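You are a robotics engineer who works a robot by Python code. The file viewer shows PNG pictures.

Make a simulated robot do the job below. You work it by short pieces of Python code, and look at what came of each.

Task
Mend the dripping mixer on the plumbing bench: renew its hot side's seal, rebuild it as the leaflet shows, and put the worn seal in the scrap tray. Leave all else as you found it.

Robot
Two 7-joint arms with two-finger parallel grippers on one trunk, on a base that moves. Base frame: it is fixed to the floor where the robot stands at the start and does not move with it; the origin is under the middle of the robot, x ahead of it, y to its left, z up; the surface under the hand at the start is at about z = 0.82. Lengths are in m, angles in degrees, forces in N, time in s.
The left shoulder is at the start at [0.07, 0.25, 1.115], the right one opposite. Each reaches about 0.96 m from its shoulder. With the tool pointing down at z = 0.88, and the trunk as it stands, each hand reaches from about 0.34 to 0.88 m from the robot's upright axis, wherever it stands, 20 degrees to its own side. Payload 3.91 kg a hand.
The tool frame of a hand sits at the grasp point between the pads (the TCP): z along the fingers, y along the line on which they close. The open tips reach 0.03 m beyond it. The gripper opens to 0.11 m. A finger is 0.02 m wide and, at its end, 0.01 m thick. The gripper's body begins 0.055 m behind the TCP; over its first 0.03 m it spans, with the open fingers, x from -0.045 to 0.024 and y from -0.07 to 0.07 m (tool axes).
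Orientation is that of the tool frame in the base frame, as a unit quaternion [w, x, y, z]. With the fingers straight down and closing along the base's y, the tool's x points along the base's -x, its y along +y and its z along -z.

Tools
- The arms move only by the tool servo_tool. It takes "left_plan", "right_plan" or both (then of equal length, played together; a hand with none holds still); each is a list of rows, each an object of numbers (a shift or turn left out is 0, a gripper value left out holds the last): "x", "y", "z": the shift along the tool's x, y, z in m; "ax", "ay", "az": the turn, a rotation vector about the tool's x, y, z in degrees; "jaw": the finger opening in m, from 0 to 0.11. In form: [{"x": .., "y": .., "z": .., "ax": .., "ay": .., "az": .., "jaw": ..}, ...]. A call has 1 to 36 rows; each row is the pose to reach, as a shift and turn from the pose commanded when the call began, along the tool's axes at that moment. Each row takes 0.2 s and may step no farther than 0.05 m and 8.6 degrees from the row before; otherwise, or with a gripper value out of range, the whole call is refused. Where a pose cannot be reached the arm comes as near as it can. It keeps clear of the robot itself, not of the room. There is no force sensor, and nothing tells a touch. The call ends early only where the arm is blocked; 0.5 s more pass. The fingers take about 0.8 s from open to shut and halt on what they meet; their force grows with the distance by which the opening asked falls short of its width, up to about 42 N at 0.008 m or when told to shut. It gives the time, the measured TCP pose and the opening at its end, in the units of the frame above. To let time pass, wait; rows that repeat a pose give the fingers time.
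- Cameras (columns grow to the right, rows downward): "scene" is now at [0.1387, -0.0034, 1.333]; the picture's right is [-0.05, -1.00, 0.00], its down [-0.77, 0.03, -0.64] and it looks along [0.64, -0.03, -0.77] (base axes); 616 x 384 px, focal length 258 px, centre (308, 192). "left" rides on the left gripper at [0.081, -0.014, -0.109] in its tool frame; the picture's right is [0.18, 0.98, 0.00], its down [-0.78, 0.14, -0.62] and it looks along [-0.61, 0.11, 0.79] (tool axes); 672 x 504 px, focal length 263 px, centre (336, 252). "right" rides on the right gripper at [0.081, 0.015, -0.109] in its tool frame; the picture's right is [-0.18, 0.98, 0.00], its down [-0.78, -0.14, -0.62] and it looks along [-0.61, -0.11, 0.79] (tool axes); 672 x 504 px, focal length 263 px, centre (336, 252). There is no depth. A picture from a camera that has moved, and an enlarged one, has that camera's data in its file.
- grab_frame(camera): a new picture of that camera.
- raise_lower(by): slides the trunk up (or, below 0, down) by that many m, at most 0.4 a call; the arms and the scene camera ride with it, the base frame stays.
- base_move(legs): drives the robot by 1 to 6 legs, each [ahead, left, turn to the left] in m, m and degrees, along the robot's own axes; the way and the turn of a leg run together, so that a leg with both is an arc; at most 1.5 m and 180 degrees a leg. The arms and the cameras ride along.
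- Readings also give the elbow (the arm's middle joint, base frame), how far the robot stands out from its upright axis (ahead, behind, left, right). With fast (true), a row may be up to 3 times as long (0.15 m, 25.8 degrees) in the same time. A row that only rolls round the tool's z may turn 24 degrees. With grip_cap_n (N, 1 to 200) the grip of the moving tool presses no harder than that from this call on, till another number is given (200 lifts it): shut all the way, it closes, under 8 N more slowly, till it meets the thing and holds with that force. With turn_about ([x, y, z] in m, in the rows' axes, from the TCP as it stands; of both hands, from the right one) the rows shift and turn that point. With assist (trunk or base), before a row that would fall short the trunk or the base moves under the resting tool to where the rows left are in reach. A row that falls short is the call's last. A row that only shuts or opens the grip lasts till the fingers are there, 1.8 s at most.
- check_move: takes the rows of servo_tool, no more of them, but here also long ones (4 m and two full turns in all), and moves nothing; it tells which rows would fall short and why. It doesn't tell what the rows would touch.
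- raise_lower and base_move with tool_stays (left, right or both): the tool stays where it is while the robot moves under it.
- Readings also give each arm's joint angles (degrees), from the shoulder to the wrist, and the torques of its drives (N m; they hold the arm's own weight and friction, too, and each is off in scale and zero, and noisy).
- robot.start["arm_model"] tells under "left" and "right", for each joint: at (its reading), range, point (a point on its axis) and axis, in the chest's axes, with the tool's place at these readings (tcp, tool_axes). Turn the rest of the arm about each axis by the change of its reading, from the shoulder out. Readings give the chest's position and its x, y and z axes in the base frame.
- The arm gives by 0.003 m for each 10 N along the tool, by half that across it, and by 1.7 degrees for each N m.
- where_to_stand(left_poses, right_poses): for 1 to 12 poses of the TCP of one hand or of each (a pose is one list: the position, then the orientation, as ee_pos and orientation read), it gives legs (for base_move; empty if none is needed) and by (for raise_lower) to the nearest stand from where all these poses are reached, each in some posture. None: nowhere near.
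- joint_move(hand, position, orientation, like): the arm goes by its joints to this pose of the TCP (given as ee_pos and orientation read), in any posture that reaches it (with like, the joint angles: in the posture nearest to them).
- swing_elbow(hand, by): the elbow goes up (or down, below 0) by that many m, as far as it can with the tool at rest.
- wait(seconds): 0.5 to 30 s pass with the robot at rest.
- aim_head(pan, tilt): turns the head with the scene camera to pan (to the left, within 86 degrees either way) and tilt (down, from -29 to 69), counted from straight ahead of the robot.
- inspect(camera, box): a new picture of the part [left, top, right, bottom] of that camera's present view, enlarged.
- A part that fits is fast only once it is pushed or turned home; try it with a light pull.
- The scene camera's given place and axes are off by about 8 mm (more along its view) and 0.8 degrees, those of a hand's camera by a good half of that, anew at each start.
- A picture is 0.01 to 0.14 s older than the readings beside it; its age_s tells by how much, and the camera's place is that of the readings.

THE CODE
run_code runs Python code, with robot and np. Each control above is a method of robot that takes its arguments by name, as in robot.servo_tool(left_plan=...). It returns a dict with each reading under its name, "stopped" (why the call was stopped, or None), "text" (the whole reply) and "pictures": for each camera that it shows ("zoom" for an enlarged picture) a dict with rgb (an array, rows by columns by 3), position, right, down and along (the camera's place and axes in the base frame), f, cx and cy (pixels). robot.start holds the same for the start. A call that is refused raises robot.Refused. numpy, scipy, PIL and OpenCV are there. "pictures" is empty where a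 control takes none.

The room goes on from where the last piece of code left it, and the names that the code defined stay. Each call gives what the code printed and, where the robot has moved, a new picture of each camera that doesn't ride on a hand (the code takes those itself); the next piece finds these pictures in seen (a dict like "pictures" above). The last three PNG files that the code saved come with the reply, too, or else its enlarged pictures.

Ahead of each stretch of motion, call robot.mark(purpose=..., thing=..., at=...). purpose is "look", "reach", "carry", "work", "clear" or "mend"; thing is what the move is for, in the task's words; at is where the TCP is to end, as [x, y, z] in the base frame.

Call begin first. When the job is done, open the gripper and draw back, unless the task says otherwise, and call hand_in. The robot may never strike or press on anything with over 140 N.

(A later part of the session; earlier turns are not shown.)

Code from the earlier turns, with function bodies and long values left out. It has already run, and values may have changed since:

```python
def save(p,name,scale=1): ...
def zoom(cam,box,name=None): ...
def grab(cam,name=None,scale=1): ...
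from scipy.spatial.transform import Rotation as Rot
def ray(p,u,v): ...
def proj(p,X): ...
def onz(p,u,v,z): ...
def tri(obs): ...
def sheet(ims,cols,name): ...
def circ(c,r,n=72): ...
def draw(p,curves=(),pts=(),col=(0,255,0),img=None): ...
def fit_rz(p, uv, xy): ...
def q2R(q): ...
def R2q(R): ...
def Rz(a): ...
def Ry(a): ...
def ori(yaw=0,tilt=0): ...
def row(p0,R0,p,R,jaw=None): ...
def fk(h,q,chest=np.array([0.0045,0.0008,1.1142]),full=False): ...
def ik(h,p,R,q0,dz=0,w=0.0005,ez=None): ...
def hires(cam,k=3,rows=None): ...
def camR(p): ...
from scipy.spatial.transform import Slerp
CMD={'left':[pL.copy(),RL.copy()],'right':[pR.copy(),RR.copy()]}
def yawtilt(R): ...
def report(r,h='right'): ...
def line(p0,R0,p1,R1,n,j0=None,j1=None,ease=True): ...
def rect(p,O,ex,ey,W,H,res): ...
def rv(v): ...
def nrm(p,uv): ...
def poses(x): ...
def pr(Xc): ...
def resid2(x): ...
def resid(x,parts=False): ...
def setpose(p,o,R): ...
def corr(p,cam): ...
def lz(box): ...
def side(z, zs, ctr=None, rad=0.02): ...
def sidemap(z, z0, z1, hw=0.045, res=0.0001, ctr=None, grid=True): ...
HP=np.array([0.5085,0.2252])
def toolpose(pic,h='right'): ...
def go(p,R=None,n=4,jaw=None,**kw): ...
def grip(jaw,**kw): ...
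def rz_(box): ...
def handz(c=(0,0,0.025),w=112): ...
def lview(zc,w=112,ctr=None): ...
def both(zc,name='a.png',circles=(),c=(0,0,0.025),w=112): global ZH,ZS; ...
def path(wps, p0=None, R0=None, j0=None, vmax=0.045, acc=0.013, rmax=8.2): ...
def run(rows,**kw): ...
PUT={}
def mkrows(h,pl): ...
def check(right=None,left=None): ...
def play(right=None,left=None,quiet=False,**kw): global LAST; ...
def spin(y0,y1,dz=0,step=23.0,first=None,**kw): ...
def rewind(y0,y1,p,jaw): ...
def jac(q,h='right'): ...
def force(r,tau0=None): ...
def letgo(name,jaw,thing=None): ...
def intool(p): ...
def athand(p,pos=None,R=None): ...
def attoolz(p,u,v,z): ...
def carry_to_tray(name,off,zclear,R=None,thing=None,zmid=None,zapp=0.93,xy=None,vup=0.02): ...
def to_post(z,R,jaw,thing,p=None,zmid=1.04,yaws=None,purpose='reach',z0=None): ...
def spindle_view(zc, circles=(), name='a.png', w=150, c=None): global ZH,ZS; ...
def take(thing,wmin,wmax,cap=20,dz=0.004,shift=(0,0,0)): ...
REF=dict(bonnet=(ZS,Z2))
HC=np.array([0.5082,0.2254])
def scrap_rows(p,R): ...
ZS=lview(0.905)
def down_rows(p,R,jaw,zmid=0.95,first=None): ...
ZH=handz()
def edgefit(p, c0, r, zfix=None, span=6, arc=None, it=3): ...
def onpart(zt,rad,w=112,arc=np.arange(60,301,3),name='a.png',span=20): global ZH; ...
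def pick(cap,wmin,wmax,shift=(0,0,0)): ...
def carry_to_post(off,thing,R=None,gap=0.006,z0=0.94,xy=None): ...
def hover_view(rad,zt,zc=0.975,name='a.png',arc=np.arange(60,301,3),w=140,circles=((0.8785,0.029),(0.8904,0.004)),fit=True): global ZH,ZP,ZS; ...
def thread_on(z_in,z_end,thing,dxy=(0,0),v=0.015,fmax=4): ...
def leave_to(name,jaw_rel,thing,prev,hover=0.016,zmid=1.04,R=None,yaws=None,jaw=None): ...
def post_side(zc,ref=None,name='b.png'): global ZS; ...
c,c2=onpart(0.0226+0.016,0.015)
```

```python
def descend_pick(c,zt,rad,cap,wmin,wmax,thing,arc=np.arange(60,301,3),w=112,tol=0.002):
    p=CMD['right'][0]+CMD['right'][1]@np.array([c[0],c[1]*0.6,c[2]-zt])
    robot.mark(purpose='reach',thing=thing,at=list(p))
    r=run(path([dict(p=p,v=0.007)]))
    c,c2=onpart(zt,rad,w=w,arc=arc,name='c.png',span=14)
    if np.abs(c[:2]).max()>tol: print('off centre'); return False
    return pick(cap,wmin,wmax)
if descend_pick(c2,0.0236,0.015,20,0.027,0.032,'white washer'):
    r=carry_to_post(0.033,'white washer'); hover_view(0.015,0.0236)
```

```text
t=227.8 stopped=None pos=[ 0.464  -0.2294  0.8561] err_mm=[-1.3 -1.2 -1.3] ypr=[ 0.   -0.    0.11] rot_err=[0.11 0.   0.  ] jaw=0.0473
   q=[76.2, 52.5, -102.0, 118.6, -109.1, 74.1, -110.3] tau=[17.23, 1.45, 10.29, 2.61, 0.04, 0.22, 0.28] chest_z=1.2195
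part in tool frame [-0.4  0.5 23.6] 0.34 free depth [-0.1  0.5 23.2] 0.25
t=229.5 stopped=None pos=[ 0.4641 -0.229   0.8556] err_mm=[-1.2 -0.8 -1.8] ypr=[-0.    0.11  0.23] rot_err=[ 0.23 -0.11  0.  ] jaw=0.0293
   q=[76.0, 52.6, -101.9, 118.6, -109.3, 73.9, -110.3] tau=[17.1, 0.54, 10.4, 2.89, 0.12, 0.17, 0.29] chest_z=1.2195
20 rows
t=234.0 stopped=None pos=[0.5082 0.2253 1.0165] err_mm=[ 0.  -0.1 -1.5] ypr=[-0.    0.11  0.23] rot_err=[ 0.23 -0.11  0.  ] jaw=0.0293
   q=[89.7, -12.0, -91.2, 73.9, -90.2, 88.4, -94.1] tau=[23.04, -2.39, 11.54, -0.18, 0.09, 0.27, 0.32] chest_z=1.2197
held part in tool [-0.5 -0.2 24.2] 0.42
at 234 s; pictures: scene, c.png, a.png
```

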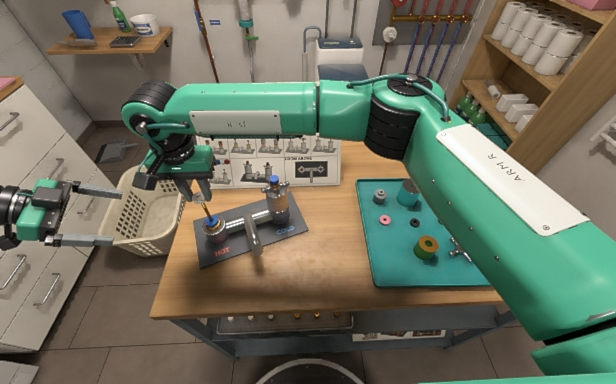

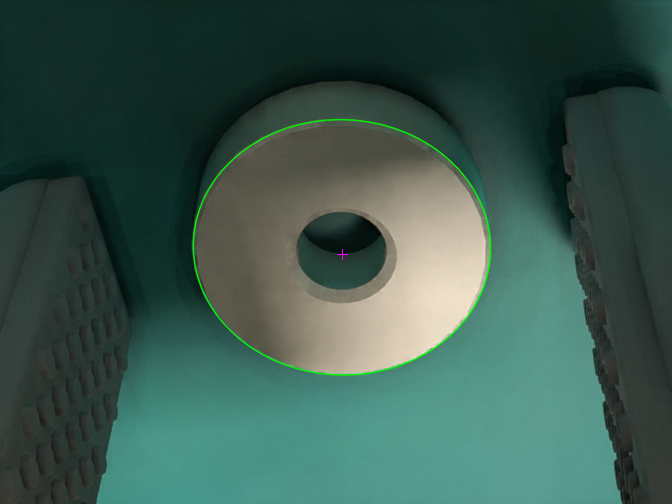

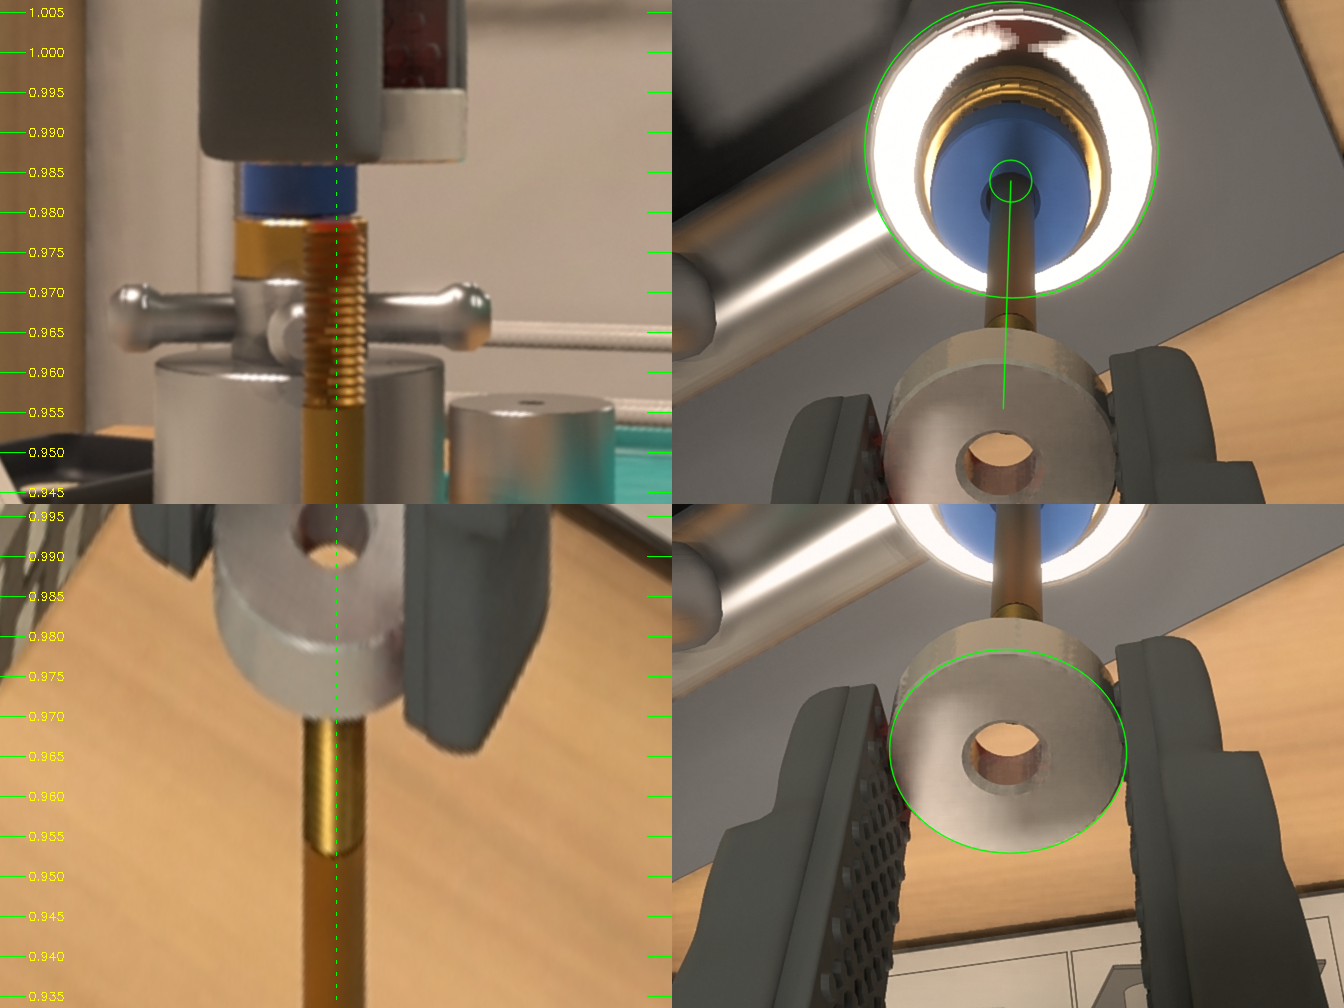

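```python
r=thread_on(1.004,0.9324,'white washer',dxy=(0.0009,0.0004))
spindle_view(0.905,[(0.909,0.015)],w=140,c=0.91)
```

```text
t=235.4 stopped=None pos=[0.5095 0.2249 1.0025] err_mm=[ 0.4 -0.9 -1.5] ypr=[-0.12  0.23  0.34] rot_err=[ 0.34 -0.23 -0.11] jaw=0.0293
   q=[88.7, -12.1, -92.2, 73.7, -91.1, 87.4, -94.1] tau=[22.98, -3.41, 11.11, 1.0, 0.4, 0.38, 0.37] chest_z=1.2197
entry force [-1.2 -0.6 -0.2]
t=237.2 stopped=None pos=[0.5087 0.226  0.9315] err_mm=[-0.4  0.2 -0.9] ypr=[-0.    0.11  0.34] rot_err=[ 0.34 -0.11  0.  ] jaw=0.0293
   q=[83.3, -12.8, -96.9, 71.4, -94.8, 82.4, -95.1] tau=[23.09, -4.18, 11.19, 0.48, 0.06, 0.26, 0.34] chest_z=1.2197
end force (array([ 0.3,  0.2, -0.5]), np.float64(0.03))
at 237 s; pictures: scene, a.png
```

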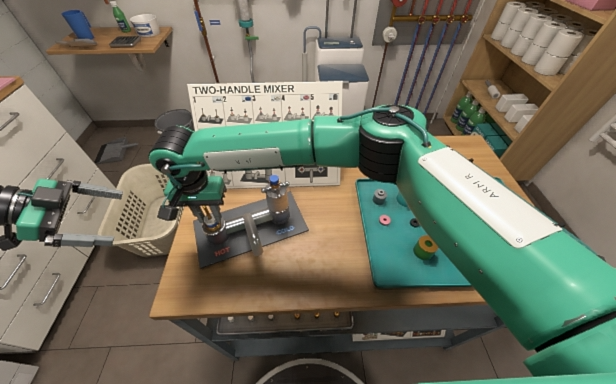

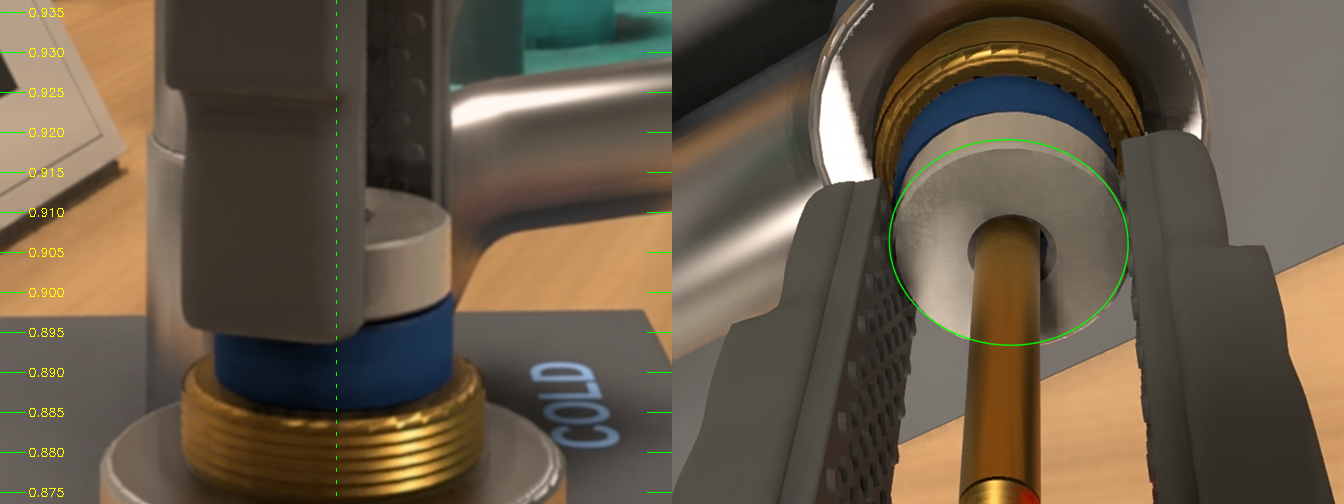

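```python
r=leave_to('pink',0.048,'pink washer','white washer')
post_side(0.905,REF['washers'])
c,c2=onpart(0.039,0.015,name='c.png')
if np.abs(c2[:2]).max()<0.004 and abs(c2[2]-0.039)<0.003 and descend_pick(c2,0.0236,0.015,20,0.027,0.032,'pink washer'):
    r=carry_to_post(0.0325,'pink washer',xy=HC+[0.0003,0.0002]); hover_view(0.015,0.0236)
```

```text
20 rows
t=242.2 stopped=None pos=[ 0.5329 -0.2305  0.8704] err_mm=[-2.1 -2.5 -2.4] ypr=[-0.    0.11  0.23] rot_err=[ 0.23 -0.11  0.  ] jaw=0.048
   q=[78.1, 48.5, -99.0, 107.8, -103.4, 75.2, -118.3] tau=[19.88, 0.99, 11.13, 2.01, 0.01, 0.22, 0.32] chest_z=1.219
part in tool frame [-2.5  0.5 39. ] 0.48 free depth [-2.1  0.5 38.4] 0.25
t=243.2 stopped=None pos=[ 0.5345 -0.2297  0.8556] err_mm=[-2.6 -2.  -2.4] ypr=[-0.    0.11  0.23] rot_err=[ 0.23 -0.11  0.  ] jaw=0.048
   q=[76.9, 47.9, -99.5, 106.6, -104.5, 74.1, -118.5] tau=[20.01, 1.0, 11.11, 2.4, 0.02, 0.23, 0.37] chest_z=1.219
part in tool frame [-0.7  0.3 23.6] 0.27 free depth [-0.8  0.2 23.8] 0.29
t=244.8 stopped=None pos=[ 0.5344 -0.2297  0.8556] err_mm=[-2.7 -2.  -2.4] ypr=[ 0.    0.23 -0.11] rot_err=[-0.11 -0.23  0.  ] jaw=0.0289
   q=[76.9, 47.8, -99.5, 106.7, -104.7, 74.3, -118.3] tau=[20.12, 0.11, 11.1, 1.67, 0.1, 0.35, 0.27] chest_z=1.219
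20 rows
t=249.2 stopped=None pos=[0.5079 0.2246 1.0166] err_mm=[-0.6 -1.  -0.9] ypr=[ 0.    0.23 -0.11] rot_err=[-0.11 -0.23  0.  ] jaw=0.0289
   q=[90.4, -12.3, -91.5, 73.5, -89.5, 88.6, -94.2] tau=[22.73, -1.17, 11.41, 0.11, 0.01, 0.2, 0.36] chest_z=1.2169
held part in tool [-1.3 -0.1 24.9] 0.51
at 249 s; pictures: scene, b.png, c.png, a.png
```

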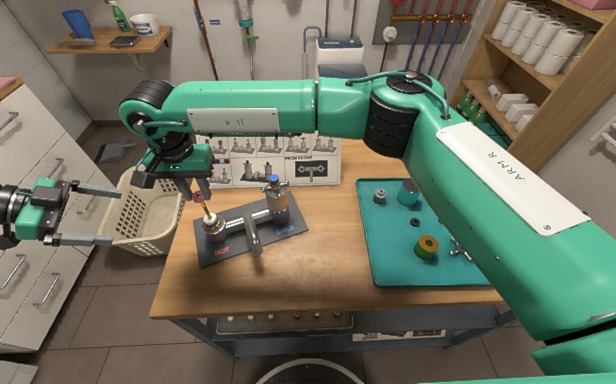

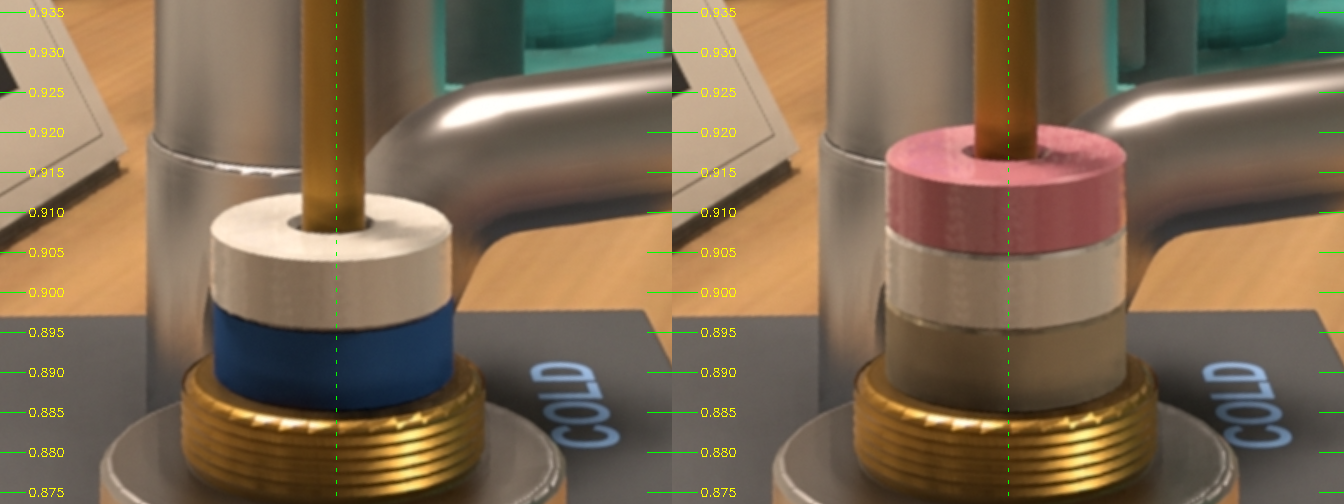

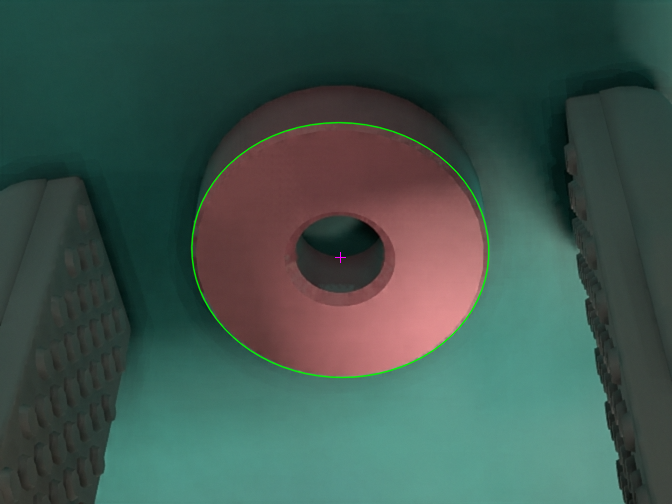

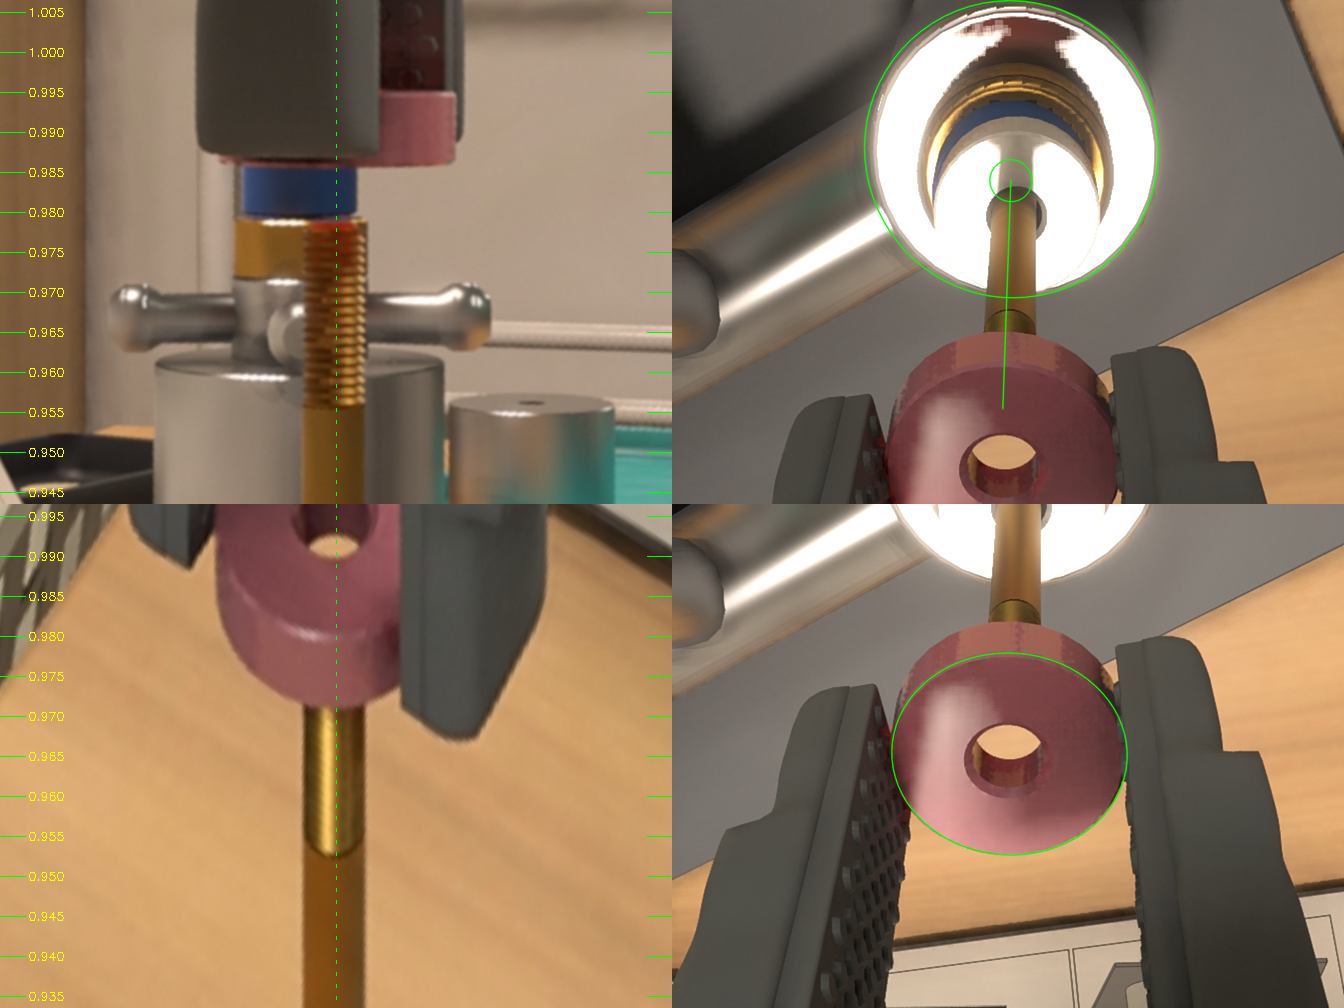

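```python
r=thread_on(1.004,0.9410,'pink washer')
spindle_view(0.905,[(0.9175,0.015)],w=140,c=0.92)
```

```text
t=250.2 stopped=None pos=[0.5097 0.2257 1.0029] err_mm=[ 1.2  0.1 -1.1] ypr=[ 0.    0.11 -0.11] rot_err=[-0.11 -0.11  0.  ] jaw=0.0289
   q=[89.3, -12.5, -92.4, 73.0, -90.2, 87.6, -94.5] tau=[23.21, -1.66, 11.22, 0.04, -0.14, 0.09, 0.38] chest_z=1.2169
entry force [ 1.8  0.6 -0.6]
t=251.9 stopped=None pos=[0.5078 0.2239 0.9414] err_mm=[-0.7 -1.7  0.4] ypr=[ 0.    0.23 -0.11] rot_err=[-0.11 -0.23  0.  ] jaw=0.0289
   q=[84.6, -12.8, -96.6, 71.9, -93.6, 83.2, -94.8] tau=[23.19, -2.89, 11.22, 0.45, -0.01, 0.39, 0.32] chest_z=1.2169
end force (array([ 0.7, -0.6, -0.1]), np.float64(0.01))
at 252 s; pictures: scene, a.png
```

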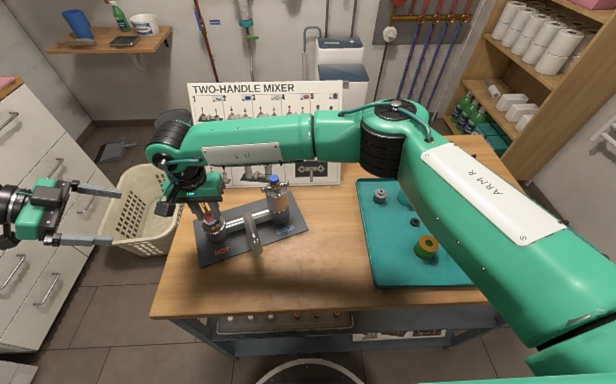

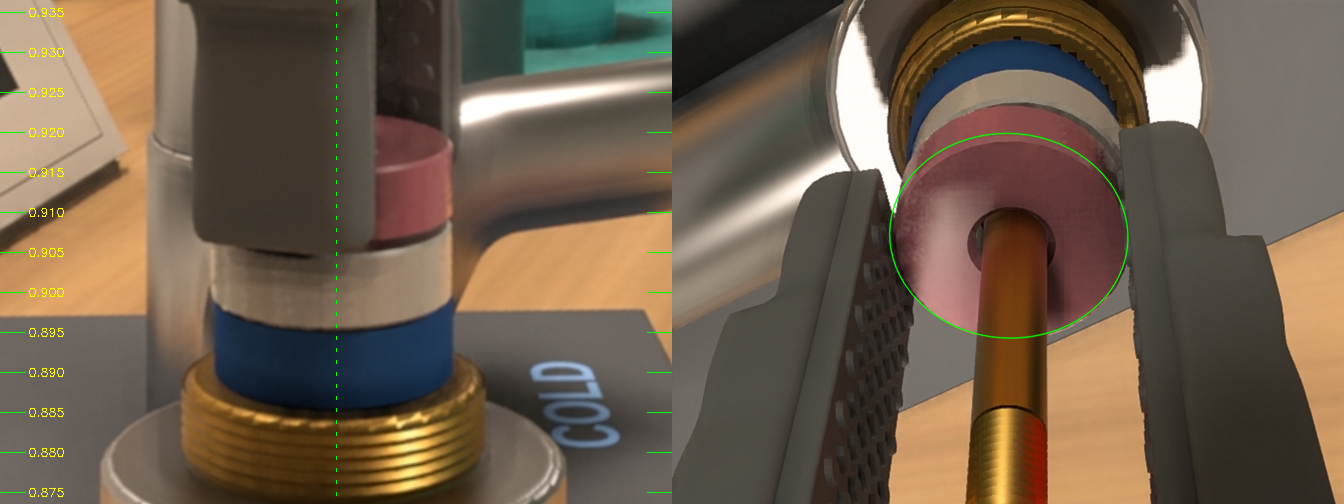

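```python
r=leave_to('cart',0.048,'grey cartridge','pink washer',hover=0.028)
post_side(0.905,REF['washers'])
ARC2=np.r_[np.arange(0,110,3),np.arange(250,360,3)]
print(edgefit(PUT['cart']['pic_open'],[0,0,0.0125],0.018,span=14,arc=np.r_[np.arange(20,140,3),np.arange(220,340,3)],it=4),edgefit(PUT['cart']['pic_open'],[0,0,0.004],0.009,span=14,arc=np.arange(60,301,3),it=4))
ARCC=np.r_[np.arange(60,150,3),np.arange(210,301,3)]
c,c2=onpart(0.0125+0.028,0.018,w=140,arc=np.arange(60,301,3))
```

```text
19 rows
t=256.6 stopped=None pos=[ 0.6082 -0.2281  0.8955] err_mm=[-1.8 -0.1 -0.9] ypr=[-0.23 -0.    0.23] rot_err=[ 0.23  0.   -0.23] jaw=0.0558
   q=[80.5, 42.9, -96.1, 94.8, -98.2, 77.8, -126.5] tau=[22.11, -0.69, 11.74, 0.9, 0.02, 0.21, 0.34] chest_z=1.2191
(array([-0.0003,  0.    ,  0.0117]), np.float64(0.26229076907355475)) (array([-0.    , -0.    ,  0.0034]), np.float64(0.5325455157187936))
part in tool frame [-2.  -0.2 40.5] 0.28 free depth [-1.8 -0.2 40.1] 0.24
at 257 s; pictures: scene, b.png, a.png
```

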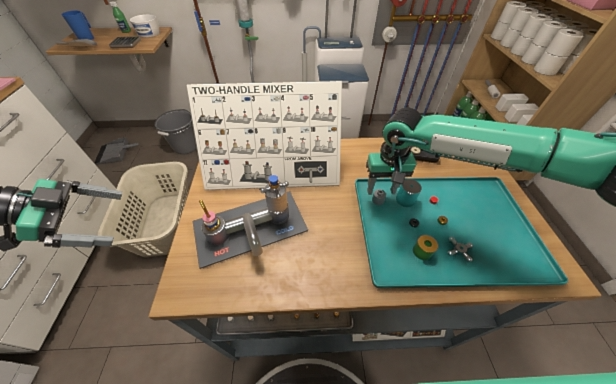

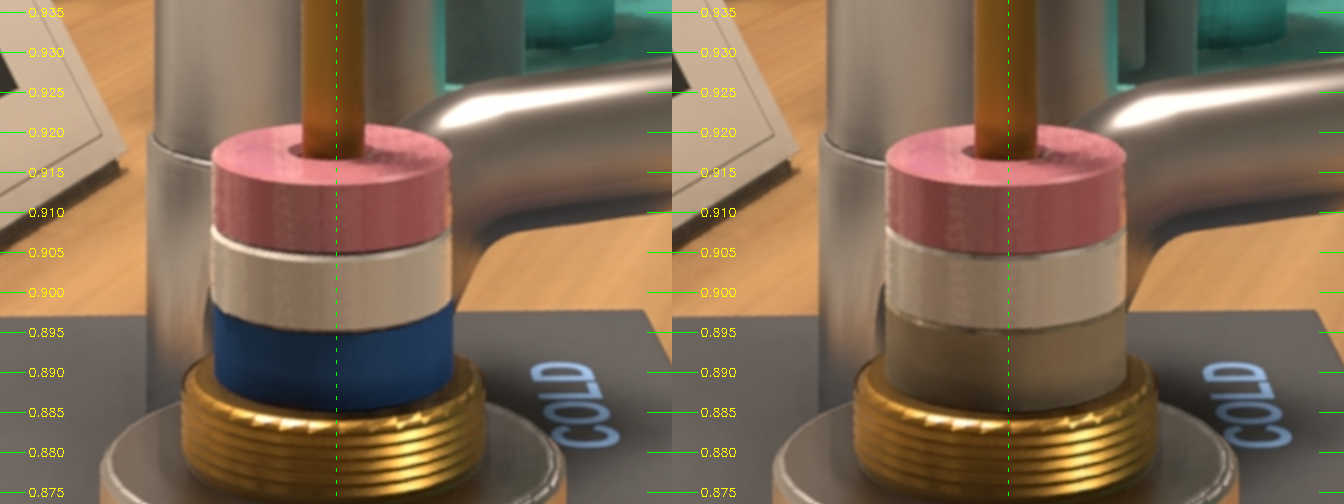

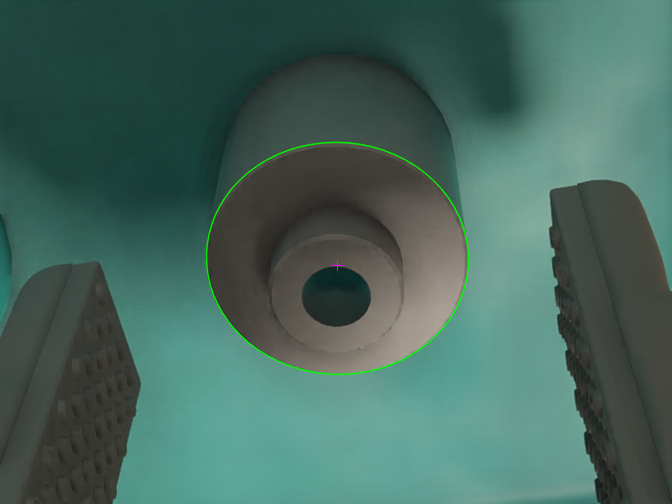

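```python
if descend_pick(c2,0.0125,0.018,30,0.033,0.038,'grey cartridge',w=140):
    r=carry_to_post(0.0441,'grey cartridge',gap=-0.018,z0=0.96,xy=HC+[0.0,0.0002]); hover_view(0.018,0.0125,zc=0.965,w=160)
```

```text
t=257.9 stopped=None pos=[ 0.6093 -0.2299  0.8677] err_mm=[-2.5 -1.8 -1.1] ypr=[-0.23  0.11  0.23] rot_err=[ 0.23 -0.11 -0.23] jaw=0.0558
   q=[78.3, 42.1, -96.9, 93.0, -99.8, 75.5, -127.1] tau=[22.71, -0.09, 11.48, 1.44, 0.02, 0.25, 0.35] chest_z=1.2191
part in tool frame [ 0.2  0.4 12.5] 0.29 free depth [-0.2  0.3 13. ] 0.24
t=259.4 stopped=None pos=[ 0.609  -0.2299  0.8678] err_mm=[-2.8 -1.8 -1. ] ypr=[-0.23  0.23  0.  ] rot_err=[ 0.   -0.23 -0.23] jaw=0.0355
   q=[78.3, 42.1, -96.9, 93.1, -100.0, 75.7, -126.8] tau=[22.98, 0.68, 11.79, 1.38, 0.12, 0.33, 0.34] chest_z=1.2191
23 rows
t=264.4 stopped=None pos=[0.509  0.2254 1.0055] err_mm=[ 0.8 -0.2  0.4] ypr=[-0.23  0.23  0.  ] rot_err=[ 0.   -0.23 -0.23] jaw=0.0355
   q=[89.9, -12.3, -93.3, 73.4, -89.5, 86.7, -94.0] tau=[22.58, -2.32, 11.16, -0.48, 0.01, 0.19, 0.28] chest_z=1.2195
held part in tool [-0.6 -0.1 13. ] 0.29
at 264 s; pictures: scene, c.png, a.png
```

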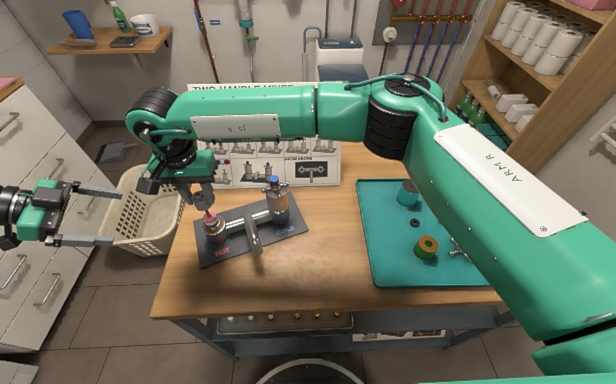

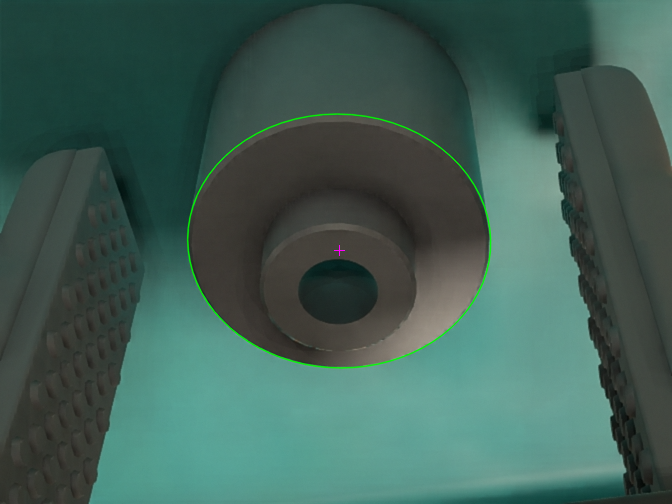

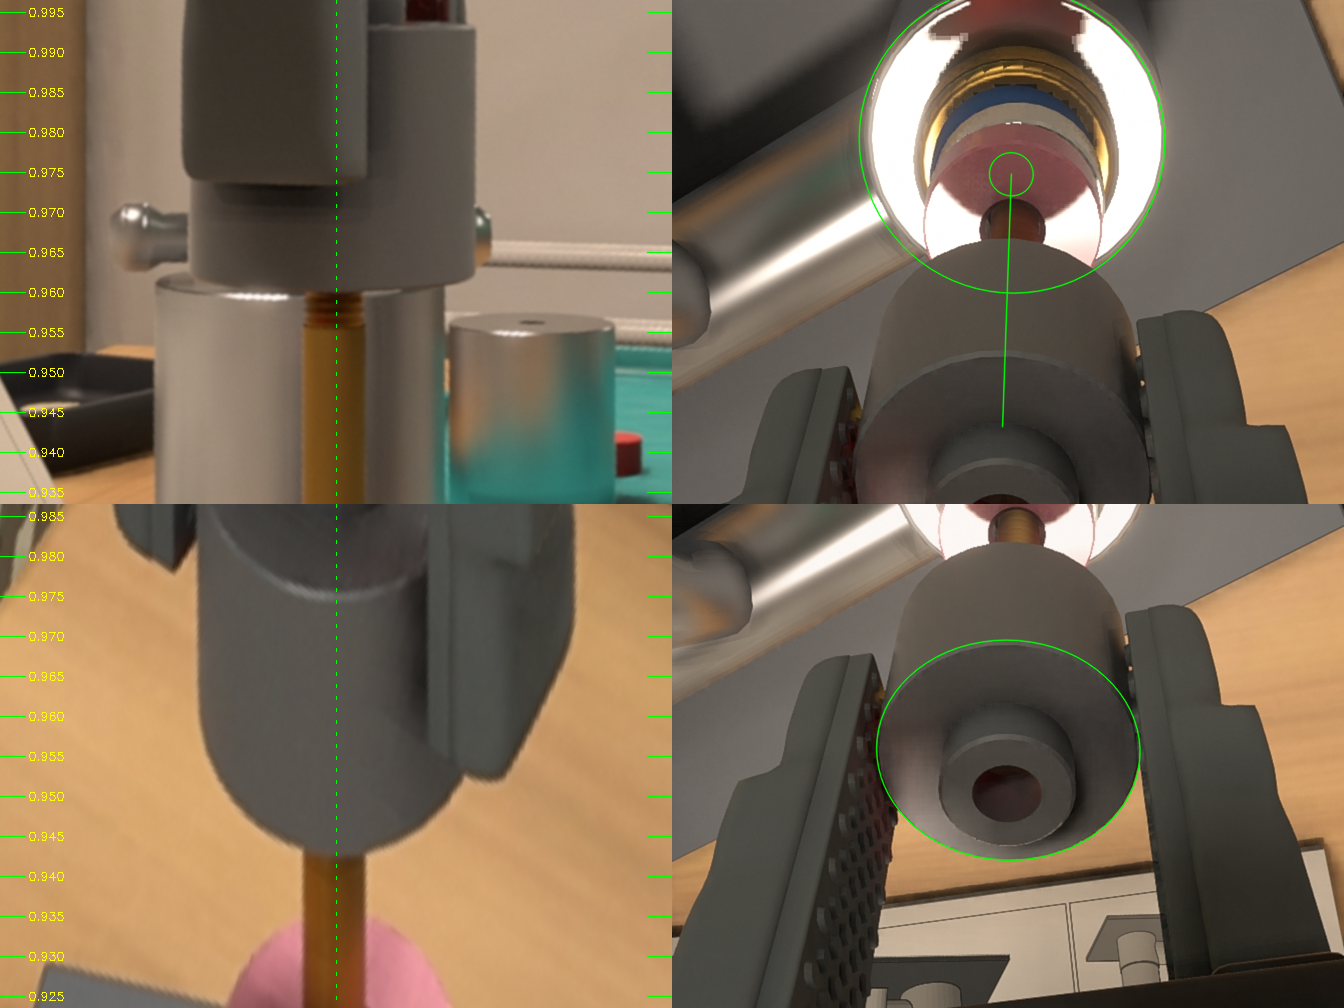

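```python
r=thread_on(0.988,0.955,'grey cartridge',dxy=(-0.0003,0.0004),v=0.012)
if r and force(r)[0][2]>-4:
    xy=CMD['right'][0][:2]; robot.mark(purpose='carry',thing='grey cartridge',at=[*xy,0.9331])
    r=run(path([dict(p=[*xy,0.9331],v=0.005)])); print(force(r))
spindle_view(0.905,[(0.921,0.018),(0.9293,0.009)],w=160,c=0.935)
```

```text
t=265.5 stopped=None pos=[0.5078 0.2246 0.988 ] err_mm=[-0.1 -1.4  0. ] ypr=[-0.23  0.23  0.  ] rot_err=[ 0.   -0.23 -0.23] jaw=0.0355
   q=[88.6, -12.5, -94.5, 73.1, -90.5, 85.5, -94.0] tau=[23.18, -2.29, 11.64, 0.18, 0.02, 0.2, 0.36] chest_z=1.2195
entry force [0.9 0.2 0.2]
t=266.8 stopped=None pos=[0.5089 0.2265 0.9532] err_mm=[ 1.   0.5 -1.8] ypr=[-0.23  0.11  0.  ] rot_err=[ 0.   -0.11 -0.23] jaw=0.0355
   q=[86.0, -12.9, -96.7, 72.2, -92.3, 83.1, -94.3] tau=[23.53, -3.15, 11.7, 0.87, 0.1, 0.14, 0.37] chest_z=1.2194
end force (array([0.3, 0.6, 0.6]), np.float64(0.06))
t=268.2 stopped=None pos=[0.5088 0.2252 0.9338] err_mm=[ 0.9 -0.8  0.7] ypr=[-0.23  0.23  0.  ] rot_err=[ 0.   -0.23 -0.23] jaw=0.0355
   q=[84.4, -13.1, -98.1, 71.5, -93.4, 81.7, -94.5] tau=[22.14, -3.35, 10.78, 0.76, 0.24, 0.23, 0.31] chest_z=1.2194
(array([-0.4,  0.2, -2. ]), np.float64(0.0))
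at 268 s; pictures: scene, a.png
```

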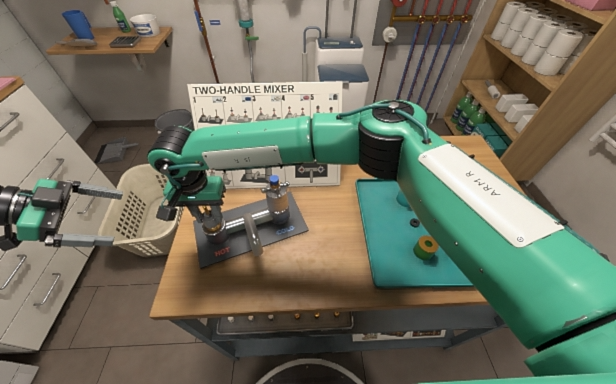

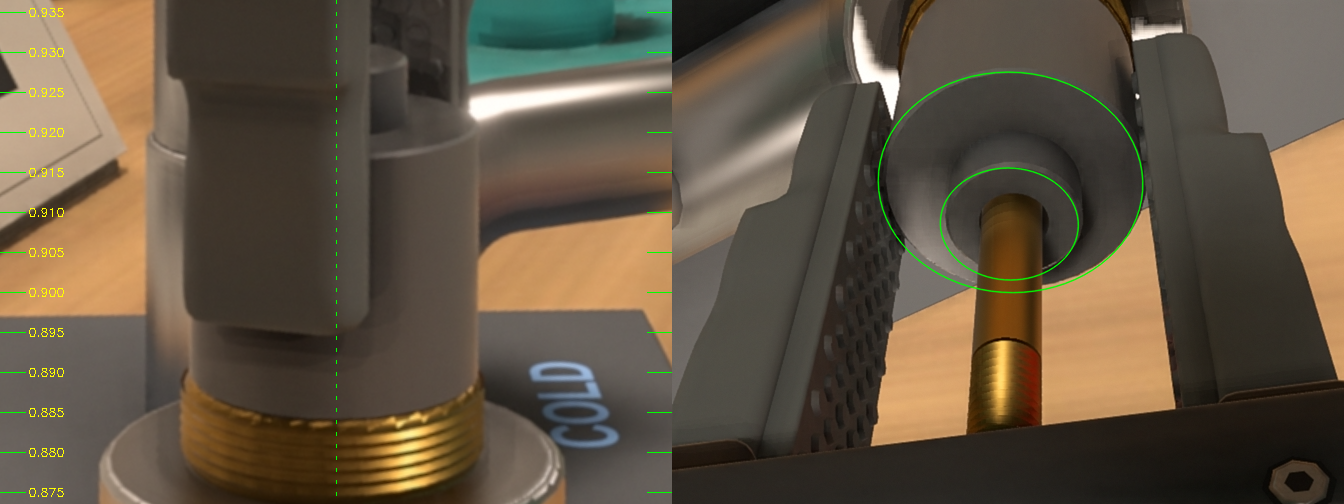

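```python
r=leave_to('bonnet',0.056,'brass sleeve','grey cartridge',hover=0.028)
post_side(0.905,REF['stack'][1])
print(edgefit(PUT['bonnet']['pic_open'],[0,0,0.008],0.0235,span=14,arc=np.arange(60,301,3),it=4))
c,c2=onpart(0.008+0.028,0.0235,w=170)
```

```text
20 rows
t=274.0 stopped=None pos=[ 0.4406 -0.3048  0.9022] err_mm=[ 0.6  0.2 -1.9] ypr=[-0.23  0.34  0.34] rot_err=[ 0.34 -0.34 -0.23] jaw=0.0662
   q=[80.1, 66.7, -100.6, 125.2, -105.2, 75.8, -119.0] tau=[14.14, 0.45, 10.1, 1.9, 0.03, 0.25, 0.33] chest_z=1.219
(array([-0.    , -0.0007,  0.0073]), np.float64(0.27325095841042))
part in tool frame [-0.5 -1.4 36. ] 0.48 free depth [-0.1 -1.3 35.4] 0.22
at 274 s; pictures: scene, b.png, a.png
```

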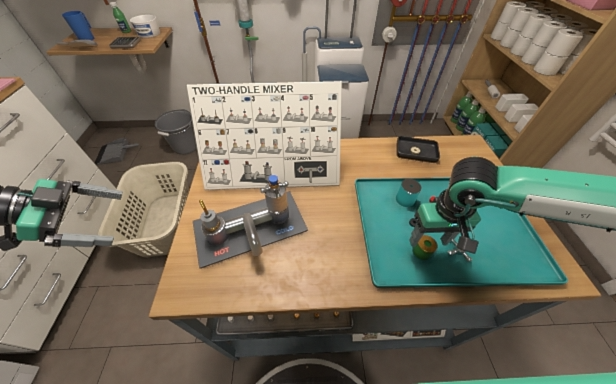

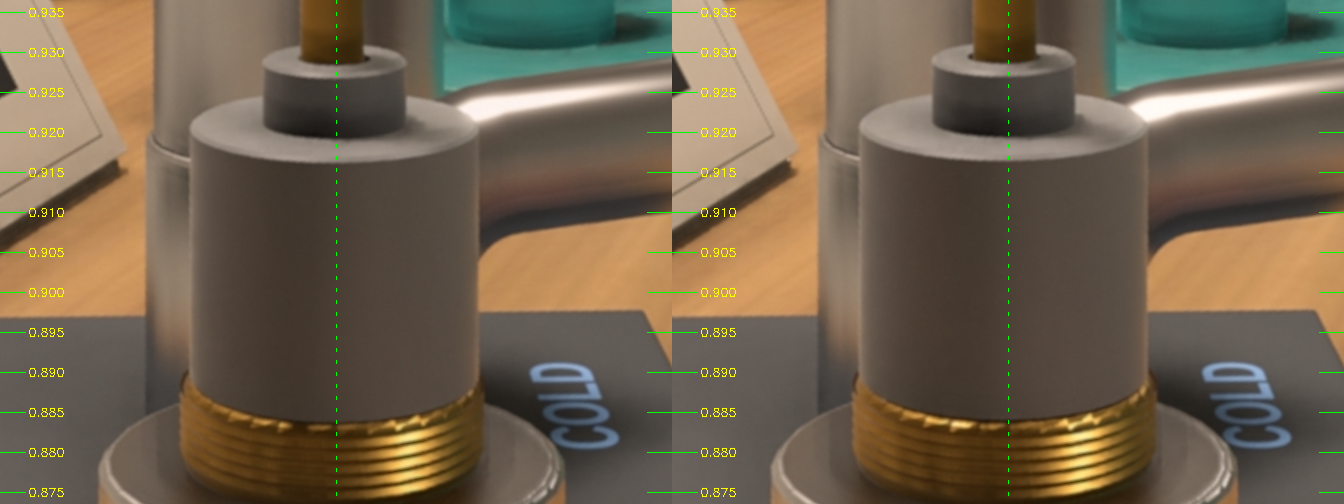

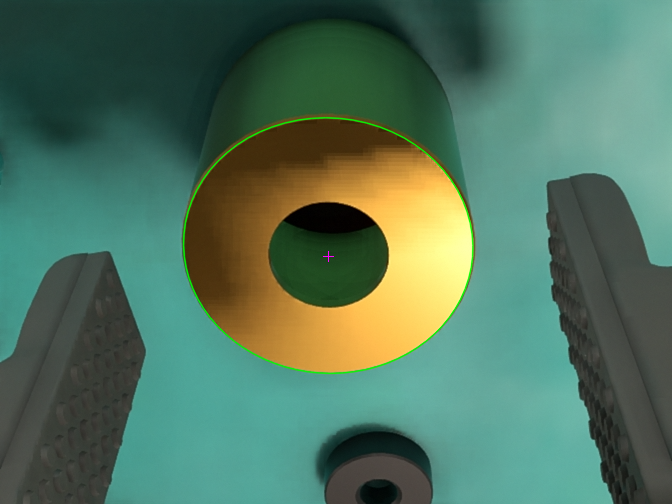

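```python
def carry_to_post(off,thing,R=None,gap=0.006,z0=0.94,xy=None):
    R=CMD['right'][1] if R is None else R; xy=HC if xy is None else xy
    p0,R0=CMD['right']; zh=0.979+gap+off; zm=max(1.012+off,zh+0.022)
    Rm=Slerp([0,1],Rot.from_matrix([R0,R]))(0.4).as_matrix()
    wp=[dict(p=p0+[0,0,0.008],v=0.008),dict(p=[*p0[:2],z0+off-0.03],r=0.03),dict(p=[0.51,-0.06,zm],R=Rm,r=0.1),dict(p=[*xy,zm],R=R,r=0.02,fa=0.5)]
    if zm-zh>0.04: wp+=[dict(p=[*xy,zh+0.015],v=0.014)]
    rows=path(wp+[dict(p=[*xy,zh],v=0.008)])
    print(len(rows),'rows'); robot.mark(purpose='carry',thing=thing,at=[*xy,zh])
    return run(rows)
if descend_pick(c2,0.0078,0.0235,200,0.044,0.049,'brass sleeve',w=170):
    r=carry_to_post(0.0518,'brass sleeve',R=ori(72),gap=-0.043,z0=0.95,xy=HC+[0.0,0.0002]); print(force(r)); hover_view(0.0235,0.0078,zc=0.935,w=180)
```

```text
t=275.3 stopped=None pos=[ 0.4378 -0.3068  0.8756] err_mm=[-2.3 -1.  -0.9] ypr=[-0.23  0.34  0.34] rot_err=[ 0.34 -0.34 -0.23] jaw=0.0662
   q=[77.3, 66.1, -101.7, 123.7, -108.0, 73.3, -119.1] tau=[14.66, 1.94, 10.09, 2.55, 0.05, 0.26, 0.29] chest_z=1.219
part in tool frame [-0.7  1.5  7.8] 0.27 free depth [-1.1  1.3  8.4] 0.25
t=276.3 stopped=None pos=[ 0.4383 -0.3068  0.8752] err_mm=[-1.8 -1.  -1.3] ypr=[-0.11  0.11  0.23] rot_err=[ 0.23 -0.11 -0.11] jaw=0.0465
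   q=[77.2, 65.9, -101.7, 123.5, -107.9, 73.4, -119.2] tau=[14.95, 2.26, 10.42, 2.39, 0.1, 0.3, 0.32] chest_z=1.219
24 rows
t=282.1 stopped=None pos=[0.5087 0.2235 0.9855] err_mm=[ 0.5 -2.1 -2.3] ypr=[71.77 -0.07 -0.09] rot_err=[-0.09 -0.07 -0.23] jaw=0.0465
   q=[88.2, -12.4, -94.1, 73.1, -90.9, 85.8, -166.2] tau=[24.06, -2.05, 12.37, 0.24, 0.12, 0.29, 0.29] chest_z=1.2176
(array([ 0.4, -0.3,  2.4]), np.float64(-0.02))
held part in tool [-0.5 -0.1  7.1] 0.29
at 282 s; pictures: scene, c.png, a.png
```

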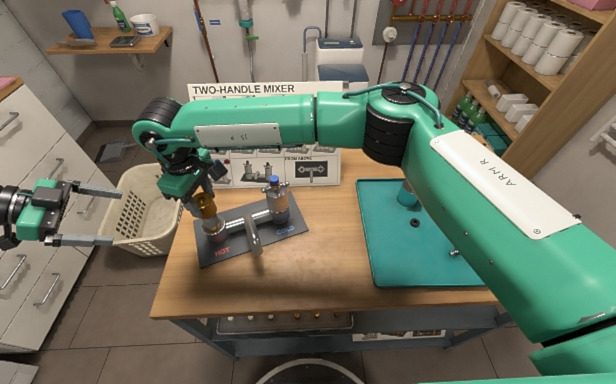

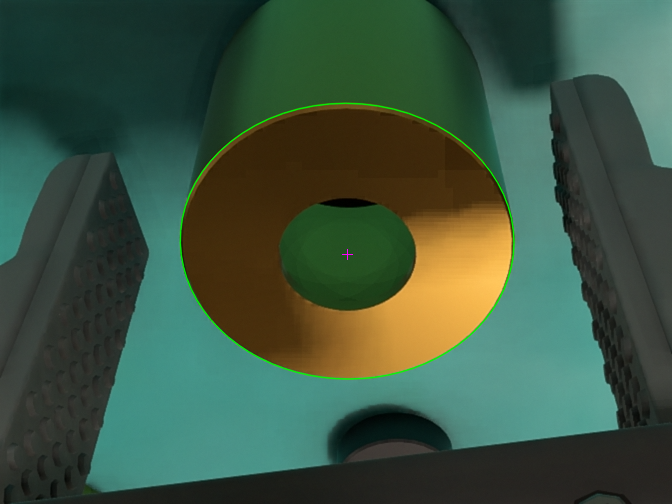

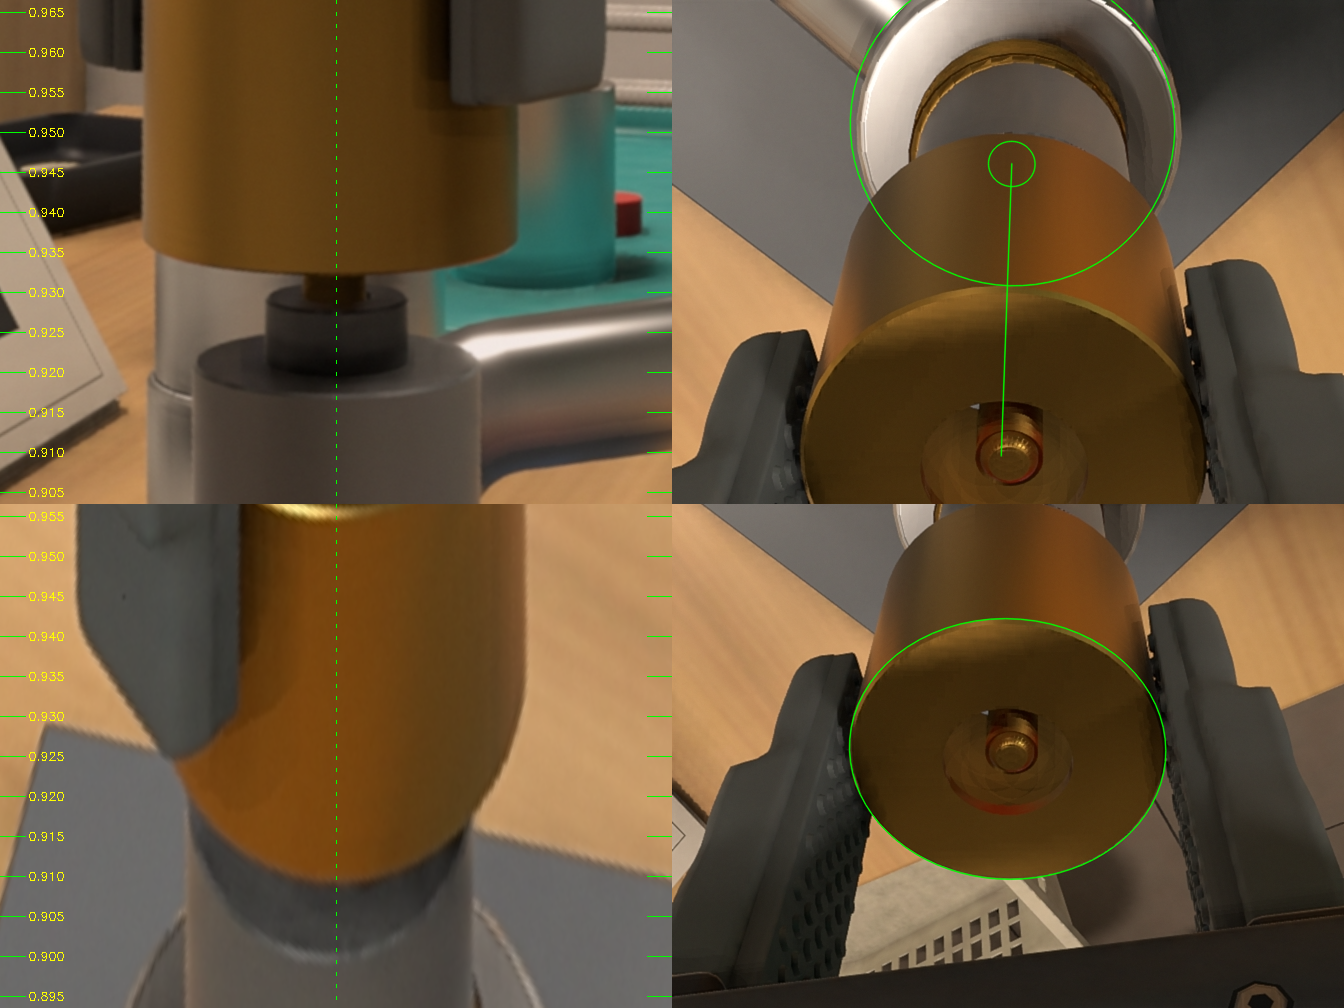

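```python
r=thread_on(0.965,0.9378,'brass sleeve',dxy=(-0.0004,0.0001),v=0.008)
spindle_view(0.905,[(0.9315,0.0235),(0.9293,0.009)],w=180,c=0.935)
```

```text
t=283.6 stopped=None pos=[0.5086 0.2262 0.9646] err_mm=[ 0.8  0.5 -0.4] ypr=[71.77 -0.07 -0.09] rot_err=[-0.09 -0.07 -0.23] jaw=0.0465
   q=[86.6, -12.8, -95.5, 72.4, -92.0, 84.3, -166.3] tau=[23.77, -2.67, 11.96, 0.5, 0.01, 0.25, 0.37] chest_z=1.2176
entry force [0.7 0.  1.4]
t=284.9 stopped=None pos=[0.5083 0.2245 0.9383] err_mm=[ 0.5 -1.2  0.5] ypr=[71.77 -0.    0.  ] rot_err=[ 0.    0.   -0.23] jaw=0.0468
   q=[84.5, -12.9, -97.3, 71.6, -93.4, 82.4, -166.7] tau=[23.09, -2.9, 12.14, 0.49, -0.1, -0.22, 0.36] chest_z=1.2176
end force (array([ 1.5,  2.4, -0.2]), np.float64(0.05))
at 285 s; pictures: scene, a.png
```

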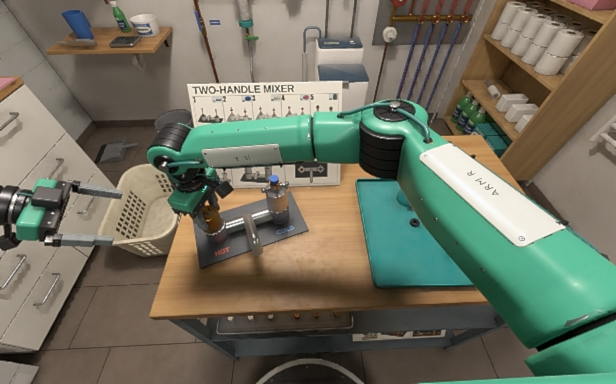

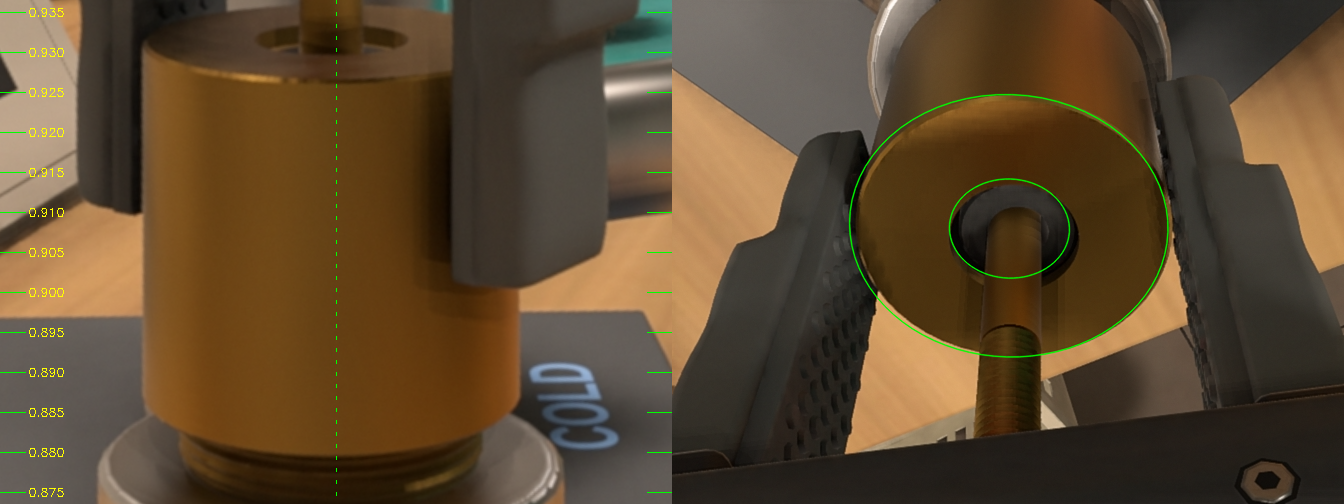

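```python
robot.mark(purpose='work',thing='brass sleeve',at=[*HC,0.9325])
r=spin(72,-258,dz=-0.0022,step=23.6); print(force(r))
post_side(0.905,REF['bonnet'][1],name='a.png')
```

```text
t=288.2 stopped=None pos=[0.5091 0.2253 0.9369] err_mm=[ 1.3 -0.4  1.3] ypr=[101.77  -0.09  -0.07] rot_err=[-0.07 -0.09 -0.23] jaw=0.0469
   q=[76.4, -12.5, -87.7, 71.6, -104.5, 90.5, 162.0] tau=[20.42, -6.31, 9.62, 2.65, 0.5, 0.4, 0.34] chest_z=1.2186
(array([-2.9,  0.1, -4.1]), np.float64(0.03))
at 288 s; pictures: scene, a.png
```

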